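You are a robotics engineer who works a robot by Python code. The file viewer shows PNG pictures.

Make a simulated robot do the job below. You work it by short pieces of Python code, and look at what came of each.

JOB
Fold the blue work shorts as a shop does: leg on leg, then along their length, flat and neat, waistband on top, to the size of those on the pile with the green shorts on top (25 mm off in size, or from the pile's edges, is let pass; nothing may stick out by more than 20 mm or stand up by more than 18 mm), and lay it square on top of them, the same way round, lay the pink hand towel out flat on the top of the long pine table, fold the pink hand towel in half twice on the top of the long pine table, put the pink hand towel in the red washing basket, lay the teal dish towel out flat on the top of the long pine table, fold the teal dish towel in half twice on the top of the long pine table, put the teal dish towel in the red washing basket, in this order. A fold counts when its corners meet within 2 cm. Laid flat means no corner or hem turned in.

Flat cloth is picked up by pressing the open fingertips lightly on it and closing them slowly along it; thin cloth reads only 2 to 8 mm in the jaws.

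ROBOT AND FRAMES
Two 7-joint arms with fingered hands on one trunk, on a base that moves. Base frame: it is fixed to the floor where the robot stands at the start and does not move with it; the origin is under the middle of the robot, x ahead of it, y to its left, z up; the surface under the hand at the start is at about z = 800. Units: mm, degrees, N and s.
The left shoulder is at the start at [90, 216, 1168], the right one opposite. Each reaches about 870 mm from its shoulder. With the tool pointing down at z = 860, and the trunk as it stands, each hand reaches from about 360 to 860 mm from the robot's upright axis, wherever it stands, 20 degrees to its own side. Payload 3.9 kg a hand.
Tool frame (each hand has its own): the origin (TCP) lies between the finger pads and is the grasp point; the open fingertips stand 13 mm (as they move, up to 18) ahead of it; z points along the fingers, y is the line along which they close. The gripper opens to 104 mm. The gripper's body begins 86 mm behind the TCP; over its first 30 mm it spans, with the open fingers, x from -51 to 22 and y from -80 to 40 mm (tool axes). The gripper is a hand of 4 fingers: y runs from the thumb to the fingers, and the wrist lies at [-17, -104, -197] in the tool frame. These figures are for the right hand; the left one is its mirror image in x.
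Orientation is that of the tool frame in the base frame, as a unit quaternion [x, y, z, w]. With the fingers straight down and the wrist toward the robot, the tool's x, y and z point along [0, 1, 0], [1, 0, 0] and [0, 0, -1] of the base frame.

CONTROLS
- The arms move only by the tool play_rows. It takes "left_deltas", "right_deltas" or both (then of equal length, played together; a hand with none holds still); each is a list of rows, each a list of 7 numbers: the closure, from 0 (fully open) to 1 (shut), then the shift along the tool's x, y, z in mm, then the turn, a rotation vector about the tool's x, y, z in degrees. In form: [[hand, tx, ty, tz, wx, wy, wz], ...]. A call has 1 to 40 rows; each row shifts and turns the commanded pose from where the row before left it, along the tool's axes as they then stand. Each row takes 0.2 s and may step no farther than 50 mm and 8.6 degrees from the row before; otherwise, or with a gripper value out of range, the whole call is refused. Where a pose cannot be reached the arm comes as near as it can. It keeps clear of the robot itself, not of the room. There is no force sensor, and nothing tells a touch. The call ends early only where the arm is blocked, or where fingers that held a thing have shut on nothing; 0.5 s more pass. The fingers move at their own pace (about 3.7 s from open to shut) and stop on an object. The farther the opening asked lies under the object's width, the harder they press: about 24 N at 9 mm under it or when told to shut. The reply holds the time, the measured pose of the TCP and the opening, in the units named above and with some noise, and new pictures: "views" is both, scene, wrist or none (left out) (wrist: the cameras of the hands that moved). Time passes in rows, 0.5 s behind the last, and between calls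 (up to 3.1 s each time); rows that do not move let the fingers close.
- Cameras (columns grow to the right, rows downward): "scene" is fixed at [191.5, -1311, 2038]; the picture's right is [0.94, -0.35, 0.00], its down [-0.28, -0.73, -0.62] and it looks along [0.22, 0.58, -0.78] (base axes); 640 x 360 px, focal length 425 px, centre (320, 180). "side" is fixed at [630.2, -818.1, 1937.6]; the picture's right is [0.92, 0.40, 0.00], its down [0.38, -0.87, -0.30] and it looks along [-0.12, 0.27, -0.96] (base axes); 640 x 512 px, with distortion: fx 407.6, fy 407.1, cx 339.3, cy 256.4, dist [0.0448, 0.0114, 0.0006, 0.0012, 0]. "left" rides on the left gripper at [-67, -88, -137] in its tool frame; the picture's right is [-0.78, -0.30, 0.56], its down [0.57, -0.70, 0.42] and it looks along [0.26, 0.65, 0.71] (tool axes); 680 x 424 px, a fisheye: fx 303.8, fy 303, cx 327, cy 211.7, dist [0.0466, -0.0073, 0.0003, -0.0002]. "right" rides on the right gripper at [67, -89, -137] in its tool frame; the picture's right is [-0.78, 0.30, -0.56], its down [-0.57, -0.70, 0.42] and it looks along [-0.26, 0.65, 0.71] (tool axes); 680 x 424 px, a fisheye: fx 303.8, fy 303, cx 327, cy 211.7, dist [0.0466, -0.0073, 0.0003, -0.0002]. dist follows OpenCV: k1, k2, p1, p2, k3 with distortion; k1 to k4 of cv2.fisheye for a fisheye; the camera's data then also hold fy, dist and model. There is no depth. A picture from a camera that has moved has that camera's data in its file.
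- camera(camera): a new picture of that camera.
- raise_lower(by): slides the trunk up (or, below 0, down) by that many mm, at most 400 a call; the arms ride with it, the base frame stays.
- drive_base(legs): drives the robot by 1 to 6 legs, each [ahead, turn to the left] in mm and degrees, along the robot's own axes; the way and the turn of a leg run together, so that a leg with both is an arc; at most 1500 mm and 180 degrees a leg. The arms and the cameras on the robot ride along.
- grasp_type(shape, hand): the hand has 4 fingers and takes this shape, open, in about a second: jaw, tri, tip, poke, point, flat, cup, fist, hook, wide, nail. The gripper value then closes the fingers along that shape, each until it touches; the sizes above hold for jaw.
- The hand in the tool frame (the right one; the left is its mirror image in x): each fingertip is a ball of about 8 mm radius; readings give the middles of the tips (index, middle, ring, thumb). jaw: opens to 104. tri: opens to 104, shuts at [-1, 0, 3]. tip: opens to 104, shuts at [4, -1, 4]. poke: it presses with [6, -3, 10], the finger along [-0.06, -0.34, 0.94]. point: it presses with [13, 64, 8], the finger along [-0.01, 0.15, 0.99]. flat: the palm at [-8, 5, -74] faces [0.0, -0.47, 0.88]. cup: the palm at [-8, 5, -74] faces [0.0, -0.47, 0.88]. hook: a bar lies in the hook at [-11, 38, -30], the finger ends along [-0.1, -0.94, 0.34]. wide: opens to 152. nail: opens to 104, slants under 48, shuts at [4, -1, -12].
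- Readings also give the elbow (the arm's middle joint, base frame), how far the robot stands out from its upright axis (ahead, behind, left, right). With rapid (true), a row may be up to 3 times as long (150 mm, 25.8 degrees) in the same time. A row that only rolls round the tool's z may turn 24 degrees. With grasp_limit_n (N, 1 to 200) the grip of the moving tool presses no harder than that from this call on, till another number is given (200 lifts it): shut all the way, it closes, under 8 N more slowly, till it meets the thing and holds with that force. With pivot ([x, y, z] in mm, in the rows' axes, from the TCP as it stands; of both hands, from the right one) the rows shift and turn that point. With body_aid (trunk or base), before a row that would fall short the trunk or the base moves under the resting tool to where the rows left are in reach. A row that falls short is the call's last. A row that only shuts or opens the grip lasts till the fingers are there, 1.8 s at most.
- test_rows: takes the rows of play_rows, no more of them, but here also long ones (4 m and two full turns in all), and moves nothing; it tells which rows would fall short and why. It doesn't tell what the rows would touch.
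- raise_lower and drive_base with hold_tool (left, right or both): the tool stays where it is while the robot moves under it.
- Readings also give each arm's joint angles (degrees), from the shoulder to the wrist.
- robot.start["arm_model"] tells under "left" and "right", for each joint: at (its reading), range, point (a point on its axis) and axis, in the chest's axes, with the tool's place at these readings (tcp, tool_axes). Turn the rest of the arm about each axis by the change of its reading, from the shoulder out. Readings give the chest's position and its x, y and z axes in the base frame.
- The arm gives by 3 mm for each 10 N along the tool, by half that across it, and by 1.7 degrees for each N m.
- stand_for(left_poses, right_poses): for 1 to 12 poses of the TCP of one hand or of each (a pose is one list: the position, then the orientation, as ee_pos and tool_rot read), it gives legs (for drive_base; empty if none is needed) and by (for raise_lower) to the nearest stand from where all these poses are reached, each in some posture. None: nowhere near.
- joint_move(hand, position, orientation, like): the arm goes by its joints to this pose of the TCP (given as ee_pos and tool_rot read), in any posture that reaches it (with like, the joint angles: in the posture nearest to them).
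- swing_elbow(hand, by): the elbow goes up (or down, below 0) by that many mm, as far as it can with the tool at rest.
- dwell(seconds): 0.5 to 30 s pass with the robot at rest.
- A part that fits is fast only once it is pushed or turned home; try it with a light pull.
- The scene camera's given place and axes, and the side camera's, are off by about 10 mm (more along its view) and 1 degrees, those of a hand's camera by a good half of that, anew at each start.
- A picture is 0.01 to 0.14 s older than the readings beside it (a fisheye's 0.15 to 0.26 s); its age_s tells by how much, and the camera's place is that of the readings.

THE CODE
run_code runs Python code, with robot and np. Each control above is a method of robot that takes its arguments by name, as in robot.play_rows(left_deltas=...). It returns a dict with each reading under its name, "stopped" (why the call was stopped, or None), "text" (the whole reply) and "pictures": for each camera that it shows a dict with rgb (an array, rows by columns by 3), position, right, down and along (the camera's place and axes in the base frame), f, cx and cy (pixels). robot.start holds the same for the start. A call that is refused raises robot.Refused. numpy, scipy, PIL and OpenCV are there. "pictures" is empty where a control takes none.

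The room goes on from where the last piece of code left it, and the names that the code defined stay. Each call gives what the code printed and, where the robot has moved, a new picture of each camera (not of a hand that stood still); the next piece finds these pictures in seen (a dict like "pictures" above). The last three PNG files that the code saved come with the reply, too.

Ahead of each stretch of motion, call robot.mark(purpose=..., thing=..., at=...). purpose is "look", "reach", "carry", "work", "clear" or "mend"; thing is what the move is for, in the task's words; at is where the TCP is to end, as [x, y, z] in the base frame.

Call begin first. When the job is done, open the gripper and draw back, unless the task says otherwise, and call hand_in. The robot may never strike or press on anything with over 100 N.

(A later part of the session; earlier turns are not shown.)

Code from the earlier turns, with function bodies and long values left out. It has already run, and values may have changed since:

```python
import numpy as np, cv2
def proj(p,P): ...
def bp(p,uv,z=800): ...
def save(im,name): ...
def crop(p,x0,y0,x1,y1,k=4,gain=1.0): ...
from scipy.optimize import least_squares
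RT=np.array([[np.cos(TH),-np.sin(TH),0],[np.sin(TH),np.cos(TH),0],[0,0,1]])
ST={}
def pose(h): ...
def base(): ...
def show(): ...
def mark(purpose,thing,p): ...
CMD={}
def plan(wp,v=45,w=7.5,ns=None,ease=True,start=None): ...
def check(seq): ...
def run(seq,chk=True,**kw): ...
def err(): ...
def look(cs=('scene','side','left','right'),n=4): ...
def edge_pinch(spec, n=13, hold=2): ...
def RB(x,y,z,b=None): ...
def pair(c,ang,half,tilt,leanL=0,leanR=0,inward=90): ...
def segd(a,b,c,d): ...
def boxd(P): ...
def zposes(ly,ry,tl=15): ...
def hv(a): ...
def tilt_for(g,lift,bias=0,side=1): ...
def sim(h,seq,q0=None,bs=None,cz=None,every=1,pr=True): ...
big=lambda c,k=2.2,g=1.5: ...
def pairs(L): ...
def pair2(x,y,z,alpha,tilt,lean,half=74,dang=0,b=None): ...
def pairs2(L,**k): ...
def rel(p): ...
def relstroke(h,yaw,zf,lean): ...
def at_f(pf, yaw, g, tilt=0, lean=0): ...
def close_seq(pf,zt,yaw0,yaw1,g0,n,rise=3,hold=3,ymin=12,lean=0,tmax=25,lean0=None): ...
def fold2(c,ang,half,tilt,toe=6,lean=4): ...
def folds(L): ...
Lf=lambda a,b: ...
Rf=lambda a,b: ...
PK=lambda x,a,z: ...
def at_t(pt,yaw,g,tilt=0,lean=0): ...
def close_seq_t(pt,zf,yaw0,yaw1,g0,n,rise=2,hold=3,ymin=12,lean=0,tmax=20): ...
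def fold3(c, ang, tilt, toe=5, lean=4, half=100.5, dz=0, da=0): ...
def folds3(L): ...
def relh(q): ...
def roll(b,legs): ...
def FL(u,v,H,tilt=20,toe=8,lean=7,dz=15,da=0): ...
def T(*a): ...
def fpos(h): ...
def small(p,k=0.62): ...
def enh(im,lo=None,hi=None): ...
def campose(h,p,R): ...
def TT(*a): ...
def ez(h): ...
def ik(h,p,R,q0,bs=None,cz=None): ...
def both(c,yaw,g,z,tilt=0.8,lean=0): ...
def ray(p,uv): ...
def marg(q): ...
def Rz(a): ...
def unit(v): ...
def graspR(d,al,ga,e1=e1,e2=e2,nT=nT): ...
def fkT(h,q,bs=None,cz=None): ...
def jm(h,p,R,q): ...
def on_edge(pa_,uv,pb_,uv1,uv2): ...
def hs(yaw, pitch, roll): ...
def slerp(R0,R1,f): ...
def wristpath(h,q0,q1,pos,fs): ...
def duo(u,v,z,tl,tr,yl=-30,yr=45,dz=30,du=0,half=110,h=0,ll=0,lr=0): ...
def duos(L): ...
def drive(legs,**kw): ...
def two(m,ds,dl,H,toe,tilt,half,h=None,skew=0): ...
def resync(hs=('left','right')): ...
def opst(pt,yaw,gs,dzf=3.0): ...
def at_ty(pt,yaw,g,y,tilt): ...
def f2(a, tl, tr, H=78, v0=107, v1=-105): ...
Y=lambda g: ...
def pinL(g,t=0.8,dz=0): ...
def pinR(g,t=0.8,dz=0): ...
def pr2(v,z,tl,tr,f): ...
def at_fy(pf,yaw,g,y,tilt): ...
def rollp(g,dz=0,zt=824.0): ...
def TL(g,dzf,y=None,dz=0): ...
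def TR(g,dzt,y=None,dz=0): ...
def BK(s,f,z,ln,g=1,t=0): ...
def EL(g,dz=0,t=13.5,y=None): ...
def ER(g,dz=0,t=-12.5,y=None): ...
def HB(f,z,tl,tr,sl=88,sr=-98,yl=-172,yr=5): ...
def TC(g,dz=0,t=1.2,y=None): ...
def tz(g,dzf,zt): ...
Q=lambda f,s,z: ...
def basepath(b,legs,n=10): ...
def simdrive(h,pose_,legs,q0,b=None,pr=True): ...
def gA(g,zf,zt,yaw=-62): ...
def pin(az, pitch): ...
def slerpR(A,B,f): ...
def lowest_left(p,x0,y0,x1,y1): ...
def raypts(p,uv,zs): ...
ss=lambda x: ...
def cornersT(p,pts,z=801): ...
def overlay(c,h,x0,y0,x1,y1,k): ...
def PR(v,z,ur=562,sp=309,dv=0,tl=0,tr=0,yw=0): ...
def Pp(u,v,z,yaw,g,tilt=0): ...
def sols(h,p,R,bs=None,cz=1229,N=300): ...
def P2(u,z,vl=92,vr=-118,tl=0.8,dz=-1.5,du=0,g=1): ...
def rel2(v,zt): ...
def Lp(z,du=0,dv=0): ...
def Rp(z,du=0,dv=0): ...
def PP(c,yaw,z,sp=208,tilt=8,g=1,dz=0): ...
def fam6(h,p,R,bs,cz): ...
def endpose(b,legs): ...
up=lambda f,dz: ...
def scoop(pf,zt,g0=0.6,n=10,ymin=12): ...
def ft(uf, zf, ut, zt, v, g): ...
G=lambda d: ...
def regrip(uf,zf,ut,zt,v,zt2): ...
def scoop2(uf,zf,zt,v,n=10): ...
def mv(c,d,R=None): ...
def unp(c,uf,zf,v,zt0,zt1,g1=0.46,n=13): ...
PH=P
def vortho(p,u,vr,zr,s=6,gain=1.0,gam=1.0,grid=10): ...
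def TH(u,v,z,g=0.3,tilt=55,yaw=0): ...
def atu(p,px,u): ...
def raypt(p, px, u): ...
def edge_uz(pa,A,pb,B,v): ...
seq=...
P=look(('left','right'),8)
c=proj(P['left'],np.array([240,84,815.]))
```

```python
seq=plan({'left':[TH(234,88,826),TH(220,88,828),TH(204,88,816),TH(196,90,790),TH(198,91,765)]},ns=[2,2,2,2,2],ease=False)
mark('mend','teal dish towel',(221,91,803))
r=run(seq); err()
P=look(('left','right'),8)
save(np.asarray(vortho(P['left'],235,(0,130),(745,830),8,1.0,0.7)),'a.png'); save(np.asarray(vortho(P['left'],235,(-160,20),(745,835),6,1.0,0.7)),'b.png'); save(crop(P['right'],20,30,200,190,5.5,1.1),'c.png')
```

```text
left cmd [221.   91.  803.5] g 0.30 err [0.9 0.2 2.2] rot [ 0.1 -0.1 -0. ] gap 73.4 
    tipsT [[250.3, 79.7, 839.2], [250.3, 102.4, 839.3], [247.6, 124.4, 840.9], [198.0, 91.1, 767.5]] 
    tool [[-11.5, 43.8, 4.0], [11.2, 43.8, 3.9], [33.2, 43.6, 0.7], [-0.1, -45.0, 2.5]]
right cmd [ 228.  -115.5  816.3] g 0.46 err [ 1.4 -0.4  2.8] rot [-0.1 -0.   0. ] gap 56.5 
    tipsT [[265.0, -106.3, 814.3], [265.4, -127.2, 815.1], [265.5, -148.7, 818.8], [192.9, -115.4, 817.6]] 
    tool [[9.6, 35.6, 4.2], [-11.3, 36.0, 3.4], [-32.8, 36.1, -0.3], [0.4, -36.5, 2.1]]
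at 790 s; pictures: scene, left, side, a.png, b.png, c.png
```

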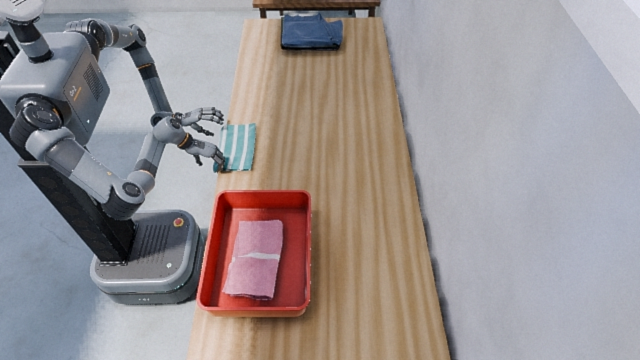

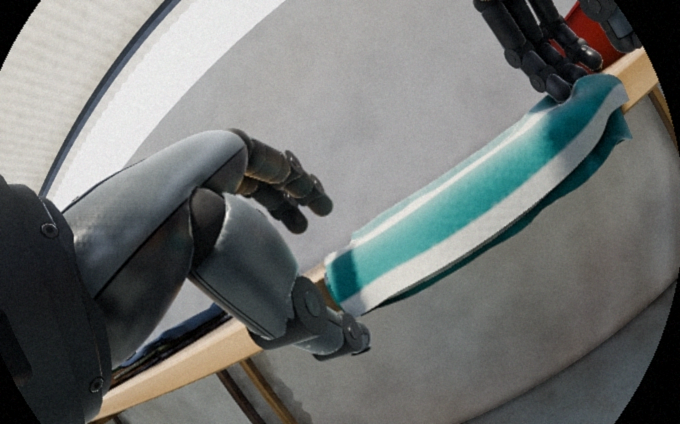

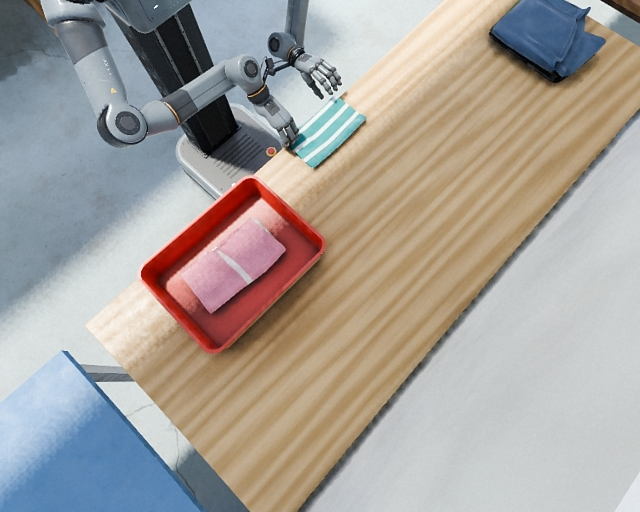

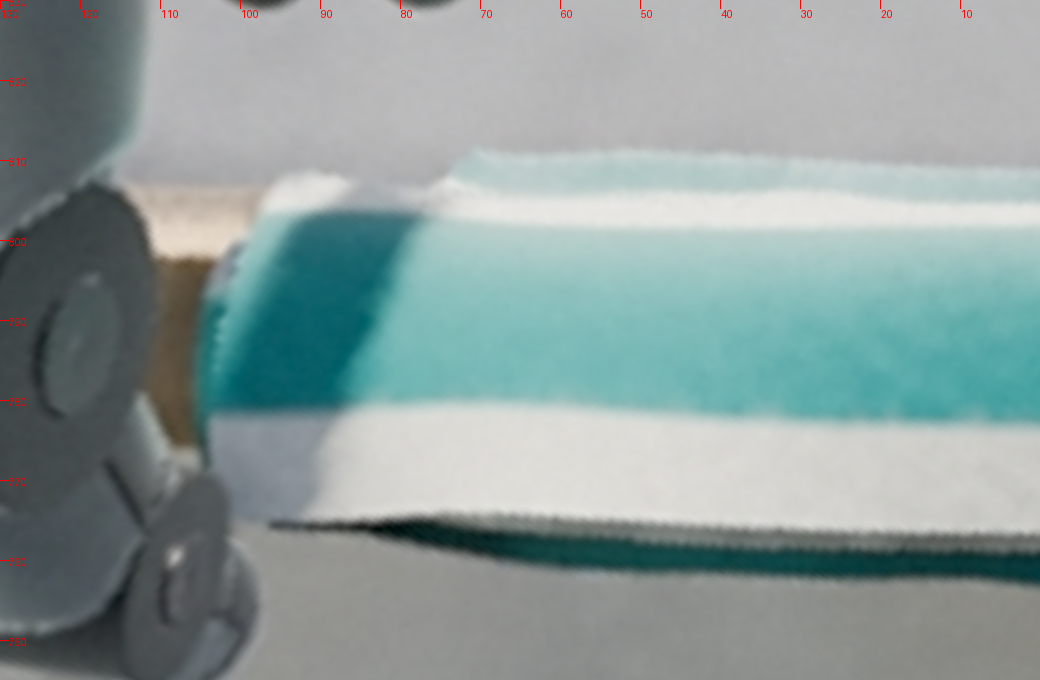

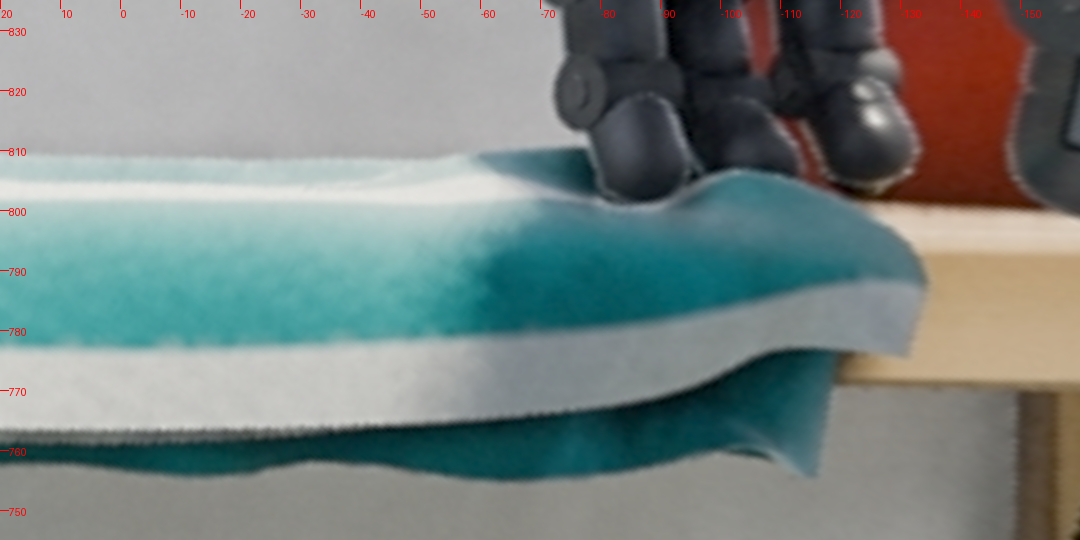

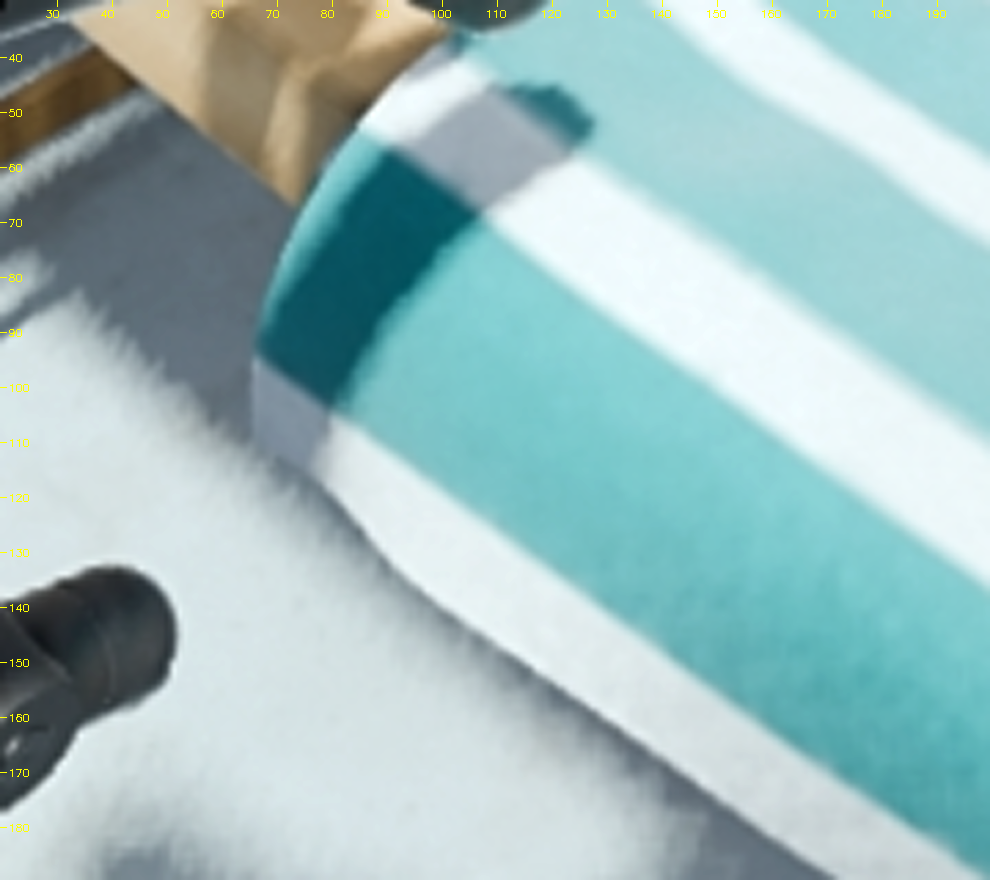

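```python
seq=plan({'left':[TH(188,96,728,0.3,66)]},ns=[4],ease=False)
print(check(seq))
mark('look','teal dish towel',tuple(seq['left'][-1][0]))
r=run(seq); err()
P=look(('left',),10); PI=P; print(P['left']['position'])
save(np.asarray(vortho(P['left'],235,(0,130),(740,825),8,1.0,0.6)),'a.png'); save(np.asarray(vortho(P['left'],235,(-160,20),(740,830),6,1.0,0.6)),'b.png')
```

```text
None
left cmd [203.3  96.  770.1] g 0.30 err [0.9 0.2 2. ] rot [-0.  -0.2  0.2] gap 73.4 
    tipsT [[225.6, 84.5, 810.5], [225.6, 107.2, 810.6], [222.7, 129.2, 811.7], [188.2, 96.2, 730.0]] 
    tool [[-11.5, 43.8, 4.0], [11.2, 43.8, 3.9], [33.2, 43.6, 0.7], [-0.1, -45.0, 2.5]]
right cmd [ 228.  -115.5  816.3] g 0.46 err [ 1.4 -0.3  2.8] rot [-0.1 -0.   0. ] gap 56.5 
    tipsT [[264.9, -106.2, 814.3], [265.3, -127.1, 815.1], [265.5, -148.6, 818.8], [192.9, -115.3, 817.6]] 
    tool [[9.6, 35.6, 4.2], [-11.3, 36.0, 3.4], [-32.8, 36.1, -0.3], [0.4, -36.5, 2.1]]
[ 40.   33.8 742.2]
at 791 s; pictures: scene, left, side, a.png, b.png
```

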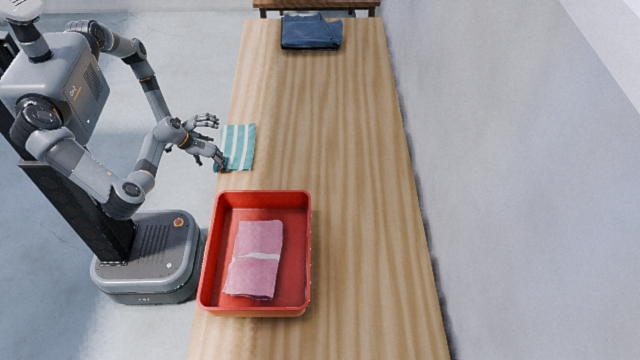

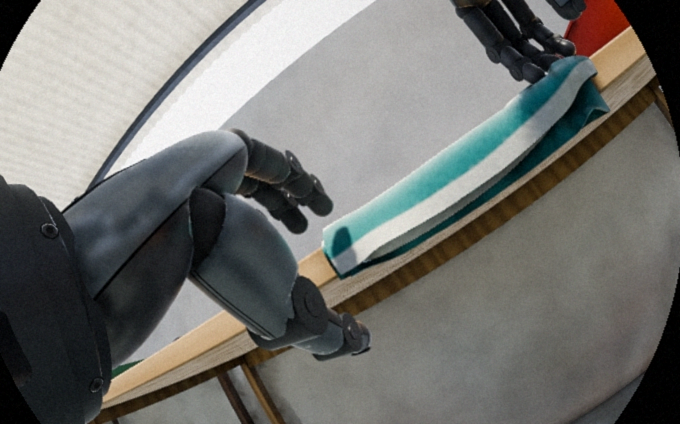

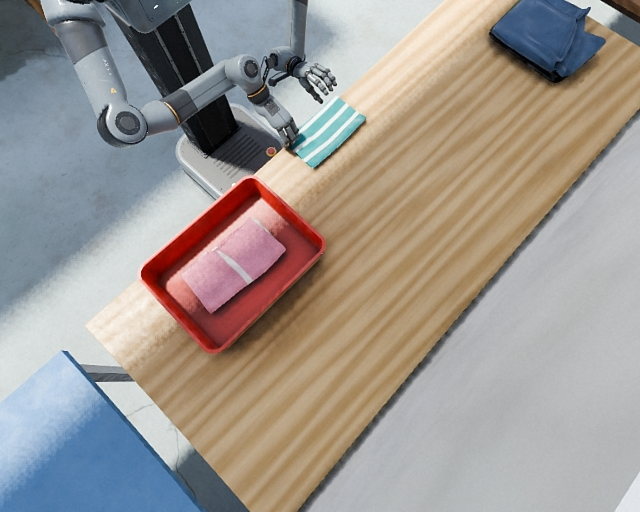

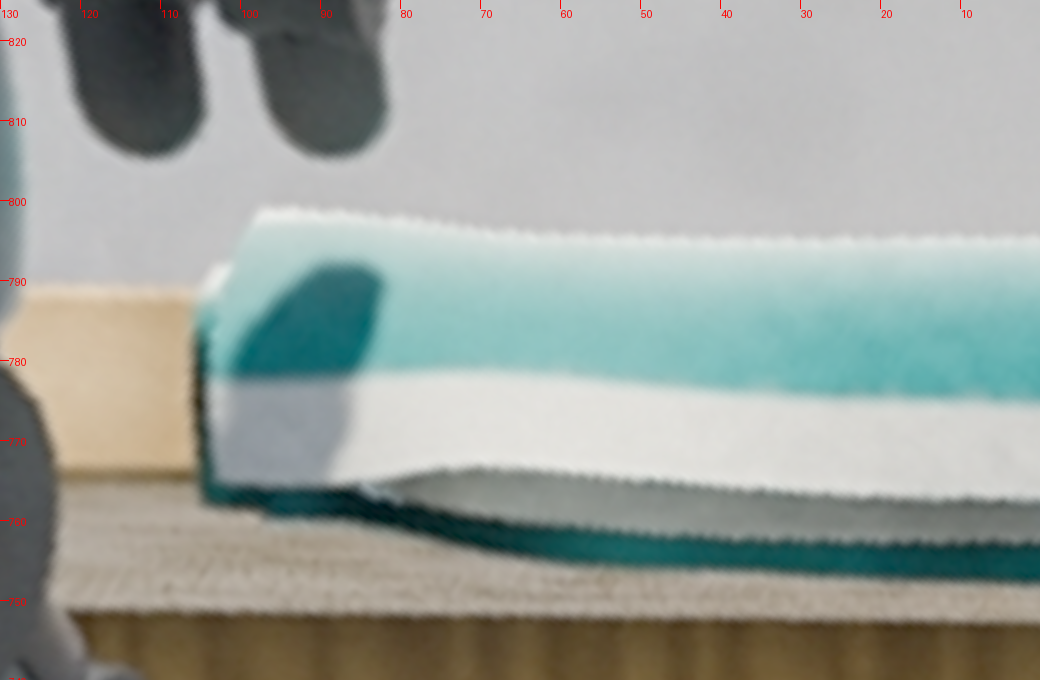

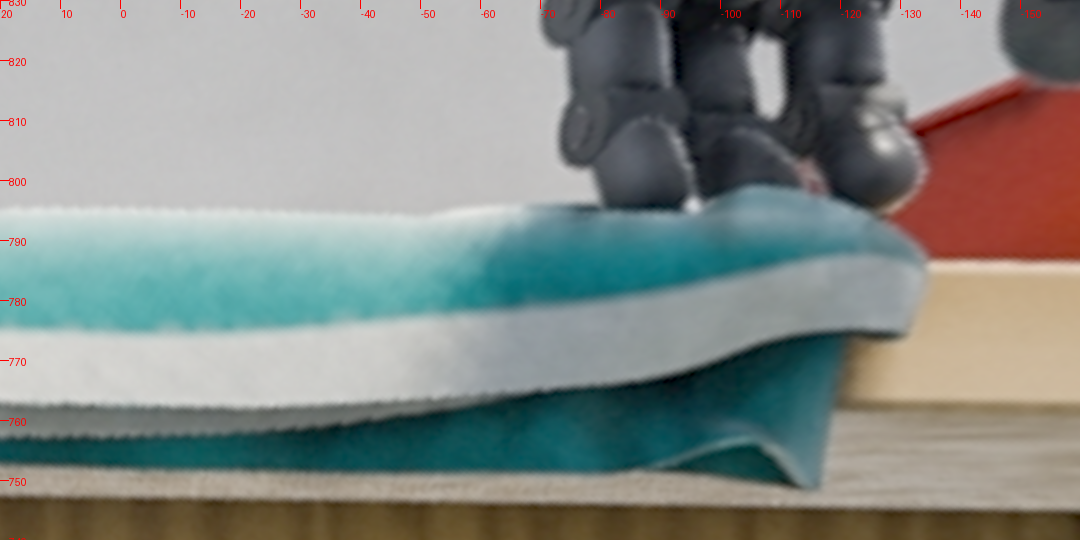

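```python
def FG(u,v,z,g,tilt): return at_f((u,v,z),0,g,tilt)
seq=plan({'left':[FG(235,94,826,0.3,58),FG(262,92,826,0.3,46),FG(266,92,816,0.3,45),FG(266,92,808.5,0.3,45)]},ns=[2,3,2,2],ease=False)
for p,R,g in seq['left']: print((p+R@[0,60-51*g,4]).round(),(p+R@[0,-(60-51*g),3]).round())
mark('reach','teal dish towel',tuple(seq['left'][-1][0]))
r=run(seq); err()
P=look(('left','right'),6)
save(crop(P['left'],200,0,680,400,2.1,1.1),'a.png'); save(crop(P['right'],0,0,200,180,5,1.1),'b.png')
```

```text
[230.  95. 820.] [187.  95. 742.]
[235.  94. 826.] [187.  94. 751.]
[244.  93. 827.] [190.  93. 755.]
[254.  92. 827.] [196.  92. 759.]
[262.  92. 826.] [199.  92. 762.]
[265.  92. 822.] [201.  92. 759.]
[266.  92. 816.] [202.  92. 753.]
[266.  92. 812.] [202.  92. 749.]
[266.  92. 808.] [202.  92. 746.]
left cmd [231.7  92.  779.6] g 0.30 err [1.6 0.2 2.2] rot [-0.3  0.1  0.1] gap 73.4 
    tipsT [[267.0, 80.6, 810.1], [266.9, 103.3, 810.2], [264.5, 125.3, 812.4], [203.4, 92.2, 748.1]] 
    tool [[-11.5, 43.8, 4.0], [11.2, 43.8, 3.9], [33.2, 43.6, 0.7], [-0.1, -45.0, 2.5]]
right cmd [ 228.  -115.5  816.3] g 0.46 err [ 1.4 -0.3  2.8] rot [-0.1 -0.   0. ] gap 56.5 
    tipsT [[264.9, -106.2, 814.3], [265.3, -127.1, 815.1], [265.5, -148.6, 818.8], [192.9, -115.3, 817.6]] 
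    tool [[9.6, 35.6, 4.2], [-11.3, 36.0, 3.4], [-32.8, 36.1, -0.3], [0.4, -36.5, 2.1]]
at 794 s; pictures: scene, left, side, a.png, b.png
```

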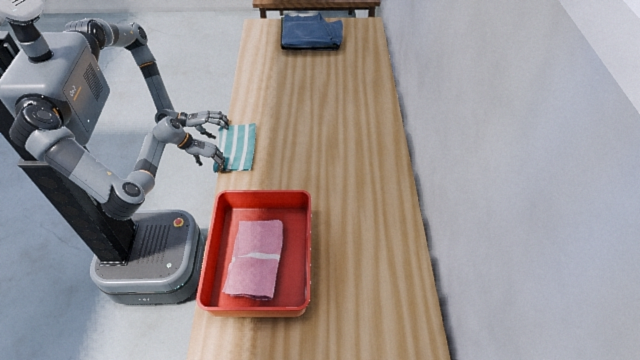

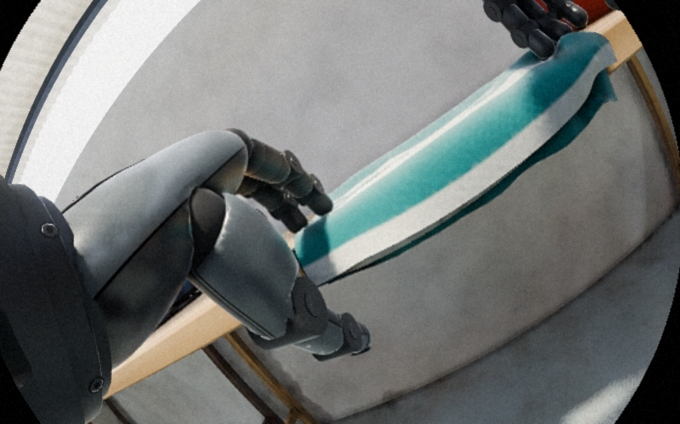

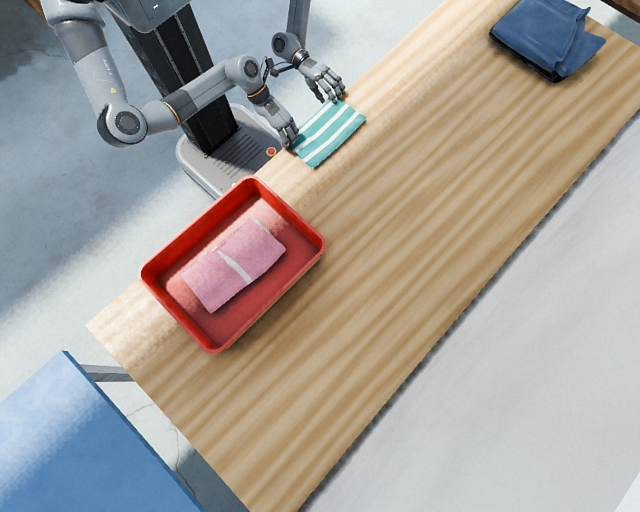

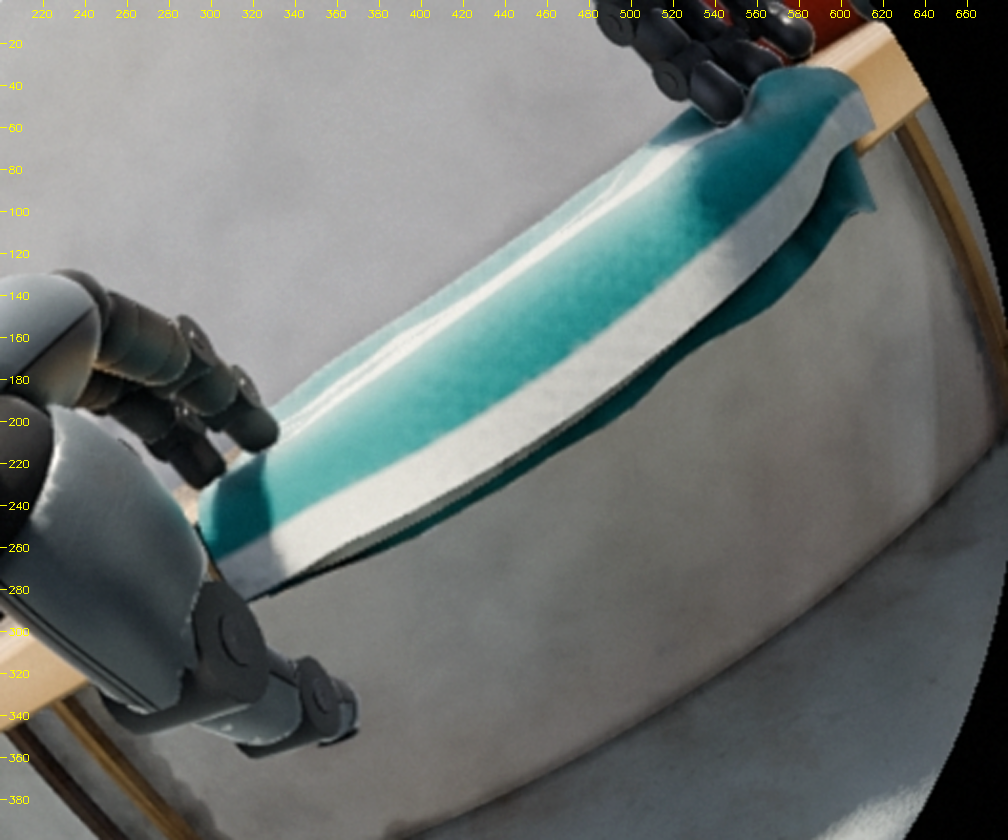

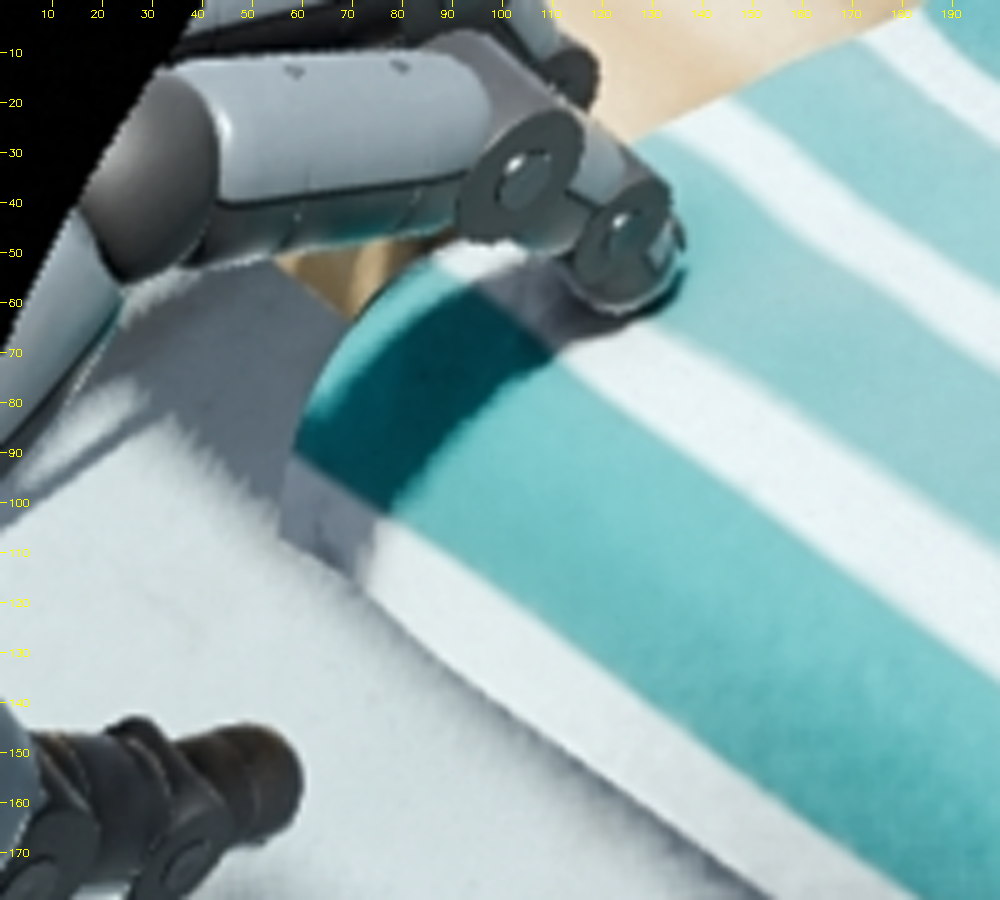

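```python
import inspect
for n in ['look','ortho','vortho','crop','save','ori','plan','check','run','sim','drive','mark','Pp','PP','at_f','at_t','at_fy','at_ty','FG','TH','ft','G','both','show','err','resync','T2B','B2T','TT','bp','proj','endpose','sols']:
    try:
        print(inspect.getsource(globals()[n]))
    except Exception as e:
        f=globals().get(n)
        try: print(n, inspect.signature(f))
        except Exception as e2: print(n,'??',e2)
show(); print(err())
```

```text
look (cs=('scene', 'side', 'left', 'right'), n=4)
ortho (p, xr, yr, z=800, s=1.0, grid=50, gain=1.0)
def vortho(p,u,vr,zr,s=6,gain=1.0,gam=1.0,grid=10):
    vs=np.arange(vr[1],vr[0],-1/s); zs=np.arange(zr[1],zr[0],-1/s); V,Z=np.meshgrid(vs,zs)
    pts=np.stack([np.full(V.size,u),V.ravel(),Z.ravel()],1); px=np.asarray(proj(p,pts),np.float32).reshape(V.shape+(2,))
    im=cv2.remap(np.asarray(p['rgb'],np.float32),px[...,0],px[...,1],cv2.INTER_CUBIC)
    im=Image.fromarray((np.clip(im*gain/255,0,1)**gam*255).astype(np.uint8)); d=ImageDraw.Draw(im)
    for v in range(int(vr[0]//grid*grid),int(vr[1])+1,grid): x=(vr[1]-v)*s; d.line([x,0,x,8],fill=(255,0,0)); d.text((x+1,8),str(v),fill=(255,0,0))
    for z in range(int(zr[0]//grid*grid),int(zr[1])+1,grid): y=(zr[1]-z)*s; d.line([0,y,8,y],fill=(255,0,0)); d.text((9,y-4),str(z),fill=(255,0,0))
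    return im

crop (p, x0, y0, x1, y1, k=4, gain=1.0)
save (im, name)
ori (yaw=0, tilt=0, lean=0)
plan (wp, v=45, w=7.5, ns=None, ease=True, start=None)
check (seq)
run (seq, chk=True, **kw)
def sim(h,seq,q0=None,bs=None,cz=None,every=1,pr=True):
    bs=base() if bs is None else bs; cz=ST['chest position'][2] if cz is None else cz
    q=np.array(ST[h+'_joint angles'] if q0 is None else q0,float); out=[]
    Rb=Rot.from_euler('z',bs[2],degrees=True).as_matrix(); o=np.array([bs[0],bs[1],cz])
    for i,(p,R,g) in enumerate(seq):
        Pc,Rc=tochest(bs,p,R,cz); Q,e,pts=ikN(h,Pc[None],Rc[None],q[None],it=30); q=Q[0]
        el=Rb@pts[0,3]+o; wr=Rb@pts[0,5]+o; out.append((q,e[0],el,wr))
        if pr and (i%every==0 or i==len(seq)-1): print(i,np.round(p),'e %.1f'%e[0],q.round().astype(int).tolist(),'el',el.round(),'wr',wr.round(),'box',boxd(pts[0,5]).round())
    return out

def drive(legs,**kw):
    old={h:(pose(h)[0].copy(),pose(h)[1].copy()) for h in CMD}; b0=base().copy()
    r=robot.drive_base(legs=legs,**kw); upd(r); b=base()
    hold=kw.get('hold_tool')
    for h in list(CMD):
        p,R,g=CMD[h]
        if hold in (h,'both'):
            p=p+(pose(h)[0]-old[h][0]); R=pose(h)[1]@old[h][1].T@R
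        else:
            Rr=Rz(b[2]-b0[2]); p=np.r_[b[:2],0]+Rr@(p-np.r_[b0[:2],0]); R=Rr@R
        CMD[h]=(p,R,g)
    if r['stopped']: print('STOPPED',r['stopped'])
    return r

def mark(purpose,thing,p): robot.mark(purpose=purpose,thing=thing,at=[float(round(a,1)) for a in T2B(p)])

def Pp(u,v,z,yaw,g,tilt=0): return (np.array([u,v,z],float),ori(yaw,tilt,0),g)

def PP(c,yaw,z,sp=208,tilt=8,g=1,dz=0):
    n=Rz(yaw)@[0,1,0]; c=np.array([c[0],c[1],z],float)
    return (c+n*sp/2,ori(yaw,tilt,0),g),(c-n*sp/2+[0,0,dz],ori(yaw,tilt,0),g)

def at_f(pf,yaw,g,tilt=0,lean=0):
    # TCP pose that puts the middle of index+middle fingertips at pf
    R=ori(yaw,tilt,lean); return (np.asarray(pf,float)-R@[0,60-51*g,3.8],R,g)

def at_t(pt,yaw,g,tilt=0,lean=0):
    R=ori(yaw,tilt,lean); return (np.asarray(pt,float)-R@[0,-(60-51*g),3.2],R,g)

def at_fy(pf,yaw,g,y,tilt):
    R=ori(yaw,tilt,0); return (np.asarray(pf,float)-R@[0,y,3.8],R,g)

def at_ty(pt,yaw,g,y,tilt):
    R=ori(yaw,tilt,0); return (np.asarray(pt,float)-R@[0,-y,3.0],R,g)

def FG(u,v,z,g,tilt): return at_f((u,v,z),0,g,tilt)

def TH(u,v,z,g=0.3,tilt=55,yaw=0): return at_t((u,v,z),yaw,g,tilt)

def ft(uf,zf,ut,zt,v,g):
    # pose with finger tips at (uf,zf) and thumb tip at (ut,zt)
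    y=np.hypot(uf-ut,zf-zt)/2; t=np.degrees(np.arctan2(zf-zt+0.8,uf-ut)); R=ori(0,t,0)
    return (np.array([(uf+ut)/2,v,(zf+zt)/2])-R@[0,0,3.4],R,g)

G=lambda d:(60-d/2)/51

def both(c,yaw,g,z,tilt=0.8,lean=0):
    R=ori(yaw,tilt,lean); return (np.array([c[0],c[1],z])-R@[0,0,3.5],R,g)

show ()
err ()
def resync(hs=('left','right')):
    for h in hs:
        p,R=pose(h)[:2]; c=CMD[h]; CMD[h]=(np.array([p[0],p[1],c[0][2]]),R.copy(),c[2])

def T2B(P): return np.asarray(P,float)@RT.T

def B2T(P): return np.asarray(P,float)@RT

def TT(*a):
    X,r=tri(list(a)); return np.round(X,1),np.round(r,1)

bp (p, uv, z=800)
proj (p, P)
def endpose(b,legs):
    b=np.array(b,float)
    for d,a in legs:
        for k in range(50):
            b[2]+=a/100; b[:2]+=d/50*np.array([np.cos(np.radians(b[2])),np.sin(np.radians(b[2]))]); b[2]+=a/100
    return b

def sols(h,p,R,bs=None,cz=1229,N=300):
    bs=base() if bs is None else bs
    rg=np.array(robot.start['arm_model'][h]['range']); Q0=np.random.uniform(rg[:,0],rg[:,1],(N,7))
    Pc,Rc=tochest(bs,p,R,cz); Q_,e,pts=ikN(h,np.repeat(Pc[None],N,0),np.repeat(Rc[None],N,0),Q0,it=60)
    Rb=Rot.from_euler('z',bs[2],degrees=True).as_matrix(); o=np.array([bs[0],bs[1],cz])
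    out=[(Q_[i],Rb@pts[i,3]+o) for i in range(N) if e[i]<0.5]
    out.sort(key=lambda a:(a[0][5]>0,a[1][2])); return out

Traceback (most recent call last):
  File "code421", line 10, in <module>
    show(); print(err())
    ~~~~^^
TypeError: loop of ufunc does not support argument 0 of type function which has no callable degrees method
at 794 s; pictures: none, as the robot has not moved
```

```python
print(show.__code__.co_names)
print({k:v for k,v in ST.items() if k not in ('pictures','text')})
for h in CMD: print(h, CMD[h][0], CMD[h][2], pose(h)[0])
print(base())
P=look()
for k in P: save(np.asarray(P[k]['rgb']),k+'.png') if k!='scene' else None
```

```text
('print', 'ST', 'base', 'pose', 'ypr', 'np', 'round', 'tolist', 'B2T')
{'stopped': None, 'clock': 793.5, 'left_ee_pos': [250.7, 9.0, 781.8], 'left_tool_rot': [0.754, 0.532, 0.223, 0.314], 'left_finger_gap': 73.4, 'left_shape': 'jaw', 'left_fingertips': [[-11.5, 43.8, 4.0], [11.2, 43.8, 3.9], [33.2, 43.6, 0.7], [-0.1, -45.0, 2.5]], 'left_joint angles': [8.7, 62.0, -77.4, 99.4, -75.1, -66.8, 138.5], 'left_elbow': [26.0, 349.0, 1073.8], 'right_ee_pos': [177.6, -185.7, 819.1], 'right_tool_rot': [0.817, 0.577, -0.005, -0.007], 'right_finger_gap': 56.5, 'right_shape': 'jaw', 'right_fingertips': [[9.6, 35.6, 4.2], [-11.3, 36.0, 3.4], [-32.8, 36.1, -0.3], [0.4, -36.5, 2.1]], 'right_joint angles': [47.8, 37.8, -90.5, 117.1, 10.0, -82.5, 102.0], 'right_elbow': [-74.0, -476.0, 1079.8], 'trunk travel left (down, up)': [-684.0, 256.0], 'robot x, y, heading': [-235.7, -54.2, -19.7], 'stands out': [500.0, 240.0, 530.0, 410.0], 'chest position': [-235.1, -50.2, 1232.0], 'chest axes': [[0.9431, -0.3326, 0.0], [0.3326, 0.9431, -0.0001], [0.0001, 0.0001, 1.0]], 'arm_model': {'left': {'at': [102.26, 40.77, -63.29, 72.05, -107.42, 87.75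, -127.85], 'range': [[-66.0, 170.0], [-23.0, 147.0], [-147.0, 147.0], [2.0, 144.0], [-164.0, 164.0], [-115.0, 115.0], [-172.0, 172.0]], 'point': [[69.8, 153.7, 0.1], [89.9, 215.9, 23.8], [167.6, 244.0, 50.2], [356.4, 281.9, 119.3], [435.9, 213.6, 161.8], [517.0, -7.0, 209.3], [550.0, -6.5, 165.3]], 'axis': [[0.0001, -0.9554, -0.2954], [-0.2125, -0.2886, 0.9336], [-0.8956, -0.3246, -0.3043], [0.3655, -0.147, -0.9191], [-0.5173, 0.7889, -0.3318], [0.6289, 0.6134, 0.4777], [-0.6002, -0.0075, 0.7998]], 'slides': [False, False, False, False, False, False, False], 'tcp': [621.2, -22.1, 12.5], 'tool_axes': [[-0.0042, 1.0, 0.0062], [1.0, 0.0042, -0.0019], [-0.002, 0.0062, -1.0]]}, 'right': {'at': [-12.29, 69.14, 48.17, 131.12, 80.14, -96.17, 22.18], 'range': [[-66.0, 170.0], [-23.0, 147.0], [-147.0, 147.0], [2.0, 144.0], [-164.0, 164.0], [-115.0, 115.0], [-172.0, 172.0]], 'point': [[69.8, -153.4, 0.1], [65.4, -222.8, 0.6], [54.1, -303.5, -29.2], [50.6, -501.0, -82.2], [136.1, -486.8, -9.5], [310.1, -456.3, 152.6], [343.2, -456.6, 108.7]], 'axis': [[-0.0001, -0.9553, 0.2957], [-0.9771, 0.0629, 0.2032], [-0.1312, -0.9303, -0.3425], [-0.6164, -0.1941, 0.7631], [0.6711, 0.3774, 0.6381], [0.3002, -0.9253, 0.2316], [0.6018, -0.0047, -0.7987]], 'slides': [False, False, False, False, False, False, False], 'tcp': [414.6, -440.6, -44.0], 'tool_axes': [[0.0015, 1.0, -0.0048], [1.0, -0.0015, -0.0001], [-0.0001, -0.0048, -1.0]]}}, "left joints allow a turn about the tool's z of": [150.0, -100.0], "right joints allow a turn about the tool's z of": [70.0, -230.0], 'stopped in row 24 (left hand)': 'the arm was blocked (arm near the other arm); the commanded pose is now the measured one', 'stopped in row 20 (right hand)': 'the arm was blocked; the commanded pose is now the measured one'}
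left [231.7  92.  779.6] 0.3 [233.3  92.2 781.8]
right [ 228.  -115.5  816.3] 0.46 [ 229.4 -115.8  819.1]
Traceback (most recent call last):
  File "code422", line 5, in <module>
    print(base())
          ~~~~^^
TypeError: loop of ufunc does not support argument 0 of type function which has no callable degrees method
at 794 s; pictures: none, as the robot has not moved
```

```python
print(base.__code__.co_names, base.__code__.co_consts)
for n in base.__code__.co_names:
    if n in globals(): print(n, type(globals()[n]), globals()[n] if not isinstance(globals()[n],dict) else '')
print(RT, np.degrees(np.arctan2(RT[1,0],RT[0,0])))
```

```text
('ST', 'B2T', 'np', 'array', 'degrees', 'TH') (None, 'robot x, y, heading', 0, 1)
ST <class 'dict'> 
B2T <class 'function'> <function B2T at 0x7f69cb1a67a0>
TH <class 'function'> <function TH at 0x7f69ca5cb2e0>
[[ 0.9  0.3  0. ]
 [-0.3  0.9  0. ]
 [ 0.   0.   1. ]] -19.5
at 794 s; pictures: none, as the robot has not moved
```

```python
THB=TH; TH=np.arctan2(RT[1,0],RT[0,0])
print(base()); show(); print(err())
P=look()
save(np.asarray(P['left']['rgb']),'l.png'); save(np.asarray(P['right']['rgb']),'r.png'); save(np.asarray(P['side']['rgb']),'s.png')
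```

```text
[-204.1 -129.8   -0.2]
t 793.5 stopped None base [-204.1 -129.8   -0.2] chest z 1232.0
left [233.3  92.2 781.8] ypr [-0.  45.3  0.1] gap 73.4 q [9.0, 62.0, -77.0, 99.0, -75.0, -67.0, 138.0] elb [ -92.  338. 1074.]
   tips [[-11.5, 43.8, 4.0], [11.2, 43.8, 3.9], [33.2, 43.6, 0.7], [-0.1, -45.0, 2.5]]
right [ 229.4 -115.8  819.1] ypr [-0. -1. -0.] gap 56.5 q [48.0, 38.0, -90.0, 117.0, 10.0, -82.0, 102.0] elb [  89. -473. 1080.]
   tips [[9.6, 35.6, 4.2], [-11.3, 36.0, 3.4], [-32.8, 36.1, -0.3], [0.4, -36.5, 2.1]]
left cmd [231.7  92.  779.6] g 0.30 err [1.6 0.2 2.2] rot [-0.3  0.1  0.1] gap 73.4 
    tipsT [[267.0, 80.6, 810.1], [266.9, 103.3, 810.2], [264.5, 125.3, 812.4], [203.4, 92.2, 748.1]] 
    tool [[-11.5, 43.8, 4.0], [11.2, 43.8, 3.9], [33.2, 43.6, 0.7], [-0.1, -45.0, 2.5]]
right cmd [ 228.  -115.5  816.3] g 0.46 err [ 1.4 -0.3  2.8] rot [-0.1 -0.   0. ] gap 56.5 
    tipsT [[264.9, -106.2, 814.3], [265.3, -127.1, 815.1], [265.5, -148.6, 818.8], [192.9, -115.3, 817.6]] 
    tool [[9.6, 35.6, 4.2], [-11.3, 36.0, 3.4], [-32.8, 36.1, -0.3], [0.4, -36.5, 2.1]]
None
at 794 s; pictures: l.png, r.png, s.png
```

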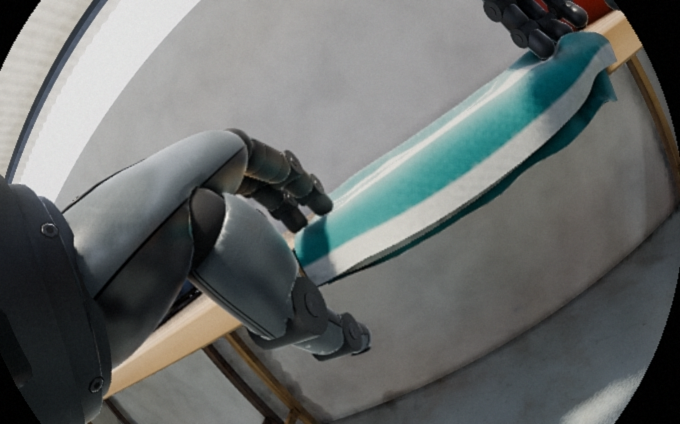

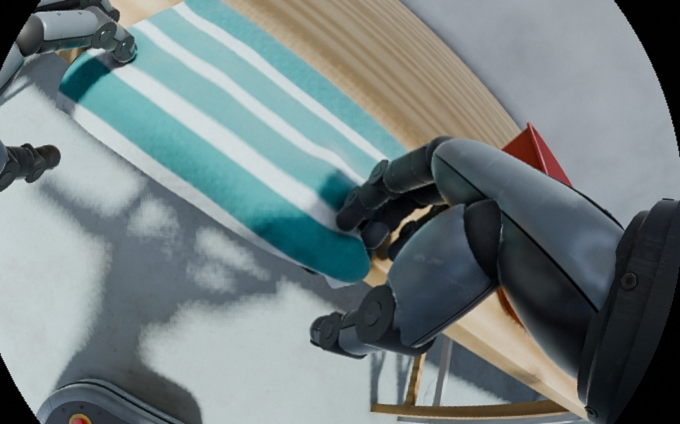

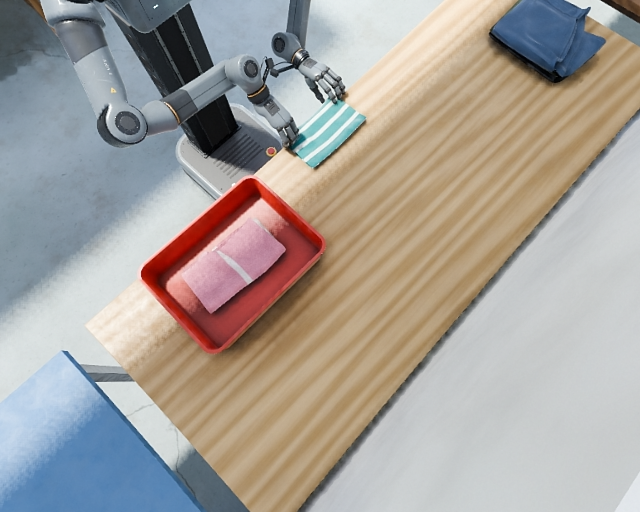

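```python
pr,Rr,gr=CMD['right']
mark('work','teal dish towel',FG(281,92,805.3,0.3,45)[0])
seq=plan({'left':[FG(266,92,805.3,0.3,45)],'right':[(pr,Rr,gr)]},ns=[2],ease=False)
print(check(seq)); run(seq); err()
```

```text
None
left cmd [231.7  92.  776.4] g 0.30 err [1.5 0.2 3.3] rot [-0.5  0.1  0.1] gap 73.9 
    tipsT [[267.9, 81.4, 808.8], [267.3, 103.5, 809.0], [264.2, 125.4, 810.4], [203.4, 92.2, 745.9]] 
    tool [[-10.8, 45.1, 4.4], [11.3, 44.8, 3.8], [33.2, 43.6, 0.7], [-0.1, -45.0, 2.5]]
right cmd [ 228.  -115.5  816.3] g 0.46 err [ 1.2 -0.3  2.9] rot [-0.1 -0.   0. ] gap 56.5 
    tipsT [[264.7, -106.3, 814.4], [265.1, -127.2, 815.2], [265.3, -148.7, 818.9], [192.7, -115.4, 817.7]] 
    tool [[9.6, 35.6, 4.2], [-11.3, 36.0, 3.4], [-32.8, 36.1, -0.3], [0.4, -36.5, 2.1]]
at 795 s; pictures: scene, side
```

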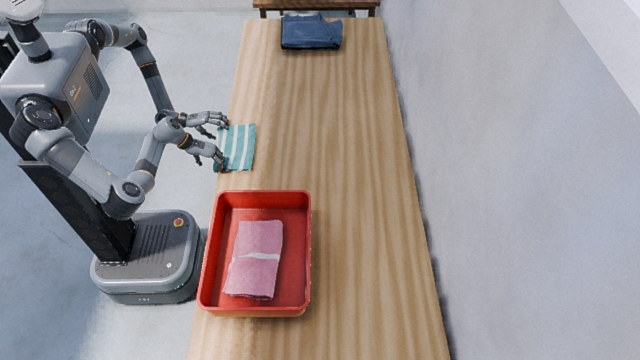

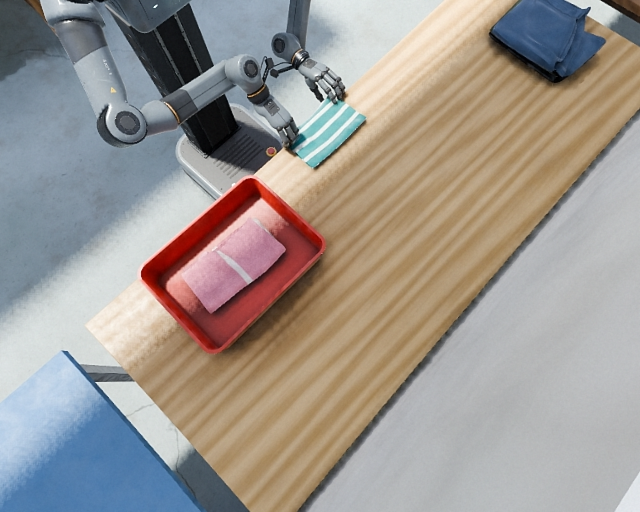

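```python
seq=plan({'left':[FG(281,92,805.3,0.3,45)],'right':[(pr+[22,0,0],Rr,gr)]},ns=[5],ease=False)
print(check(seq)); run(seq); err()
P=look()
save(crop(P['left'],260,0,660,400,2.5,1.3),'l.png'); save(crop(P['right'],20,0,420,400,2.5,1.2),'r.png')
```

```text
None
left cmd [246.7  92.  776.4] g 0.30 err [-0.1  0.1  3.6] rot [-0.3  0.1  0. ] gap 73.7 
    tipsT [[280.4, 80.9, 808.3], [280.7, 102.8, 809.0], [277.7, 125.3, 810.5], [216.7, 92.0, 746.3]] 
    tool [[-11.2, 43.9, 4.1], [10.7, 44.6, 3.9], [33.2, 43.6, 0.7], [-0.1, -45.0, 2.5]]
right cmd [ 250.  -115.5  816.3] g 0.46 err [ 0.8 -0.1  3.5] rot [-0.1 -0.   0. ] gap 56.3 
    tipsT [[286.4, -106.0, 815.0], [286.8, -126.9, 815.8], [287.0, -148.4, 819.5], [214.3, -115.2, 818.3]] 
    tool [[9.6, 35.6, 4.2], [-11.3, 36.0, 3.4], [-32.8, 36.1, -0.3], [0.4, -36.5, 2.1]]
at 797 s; pictures: scene, right, left, side, l.png, r.png
```

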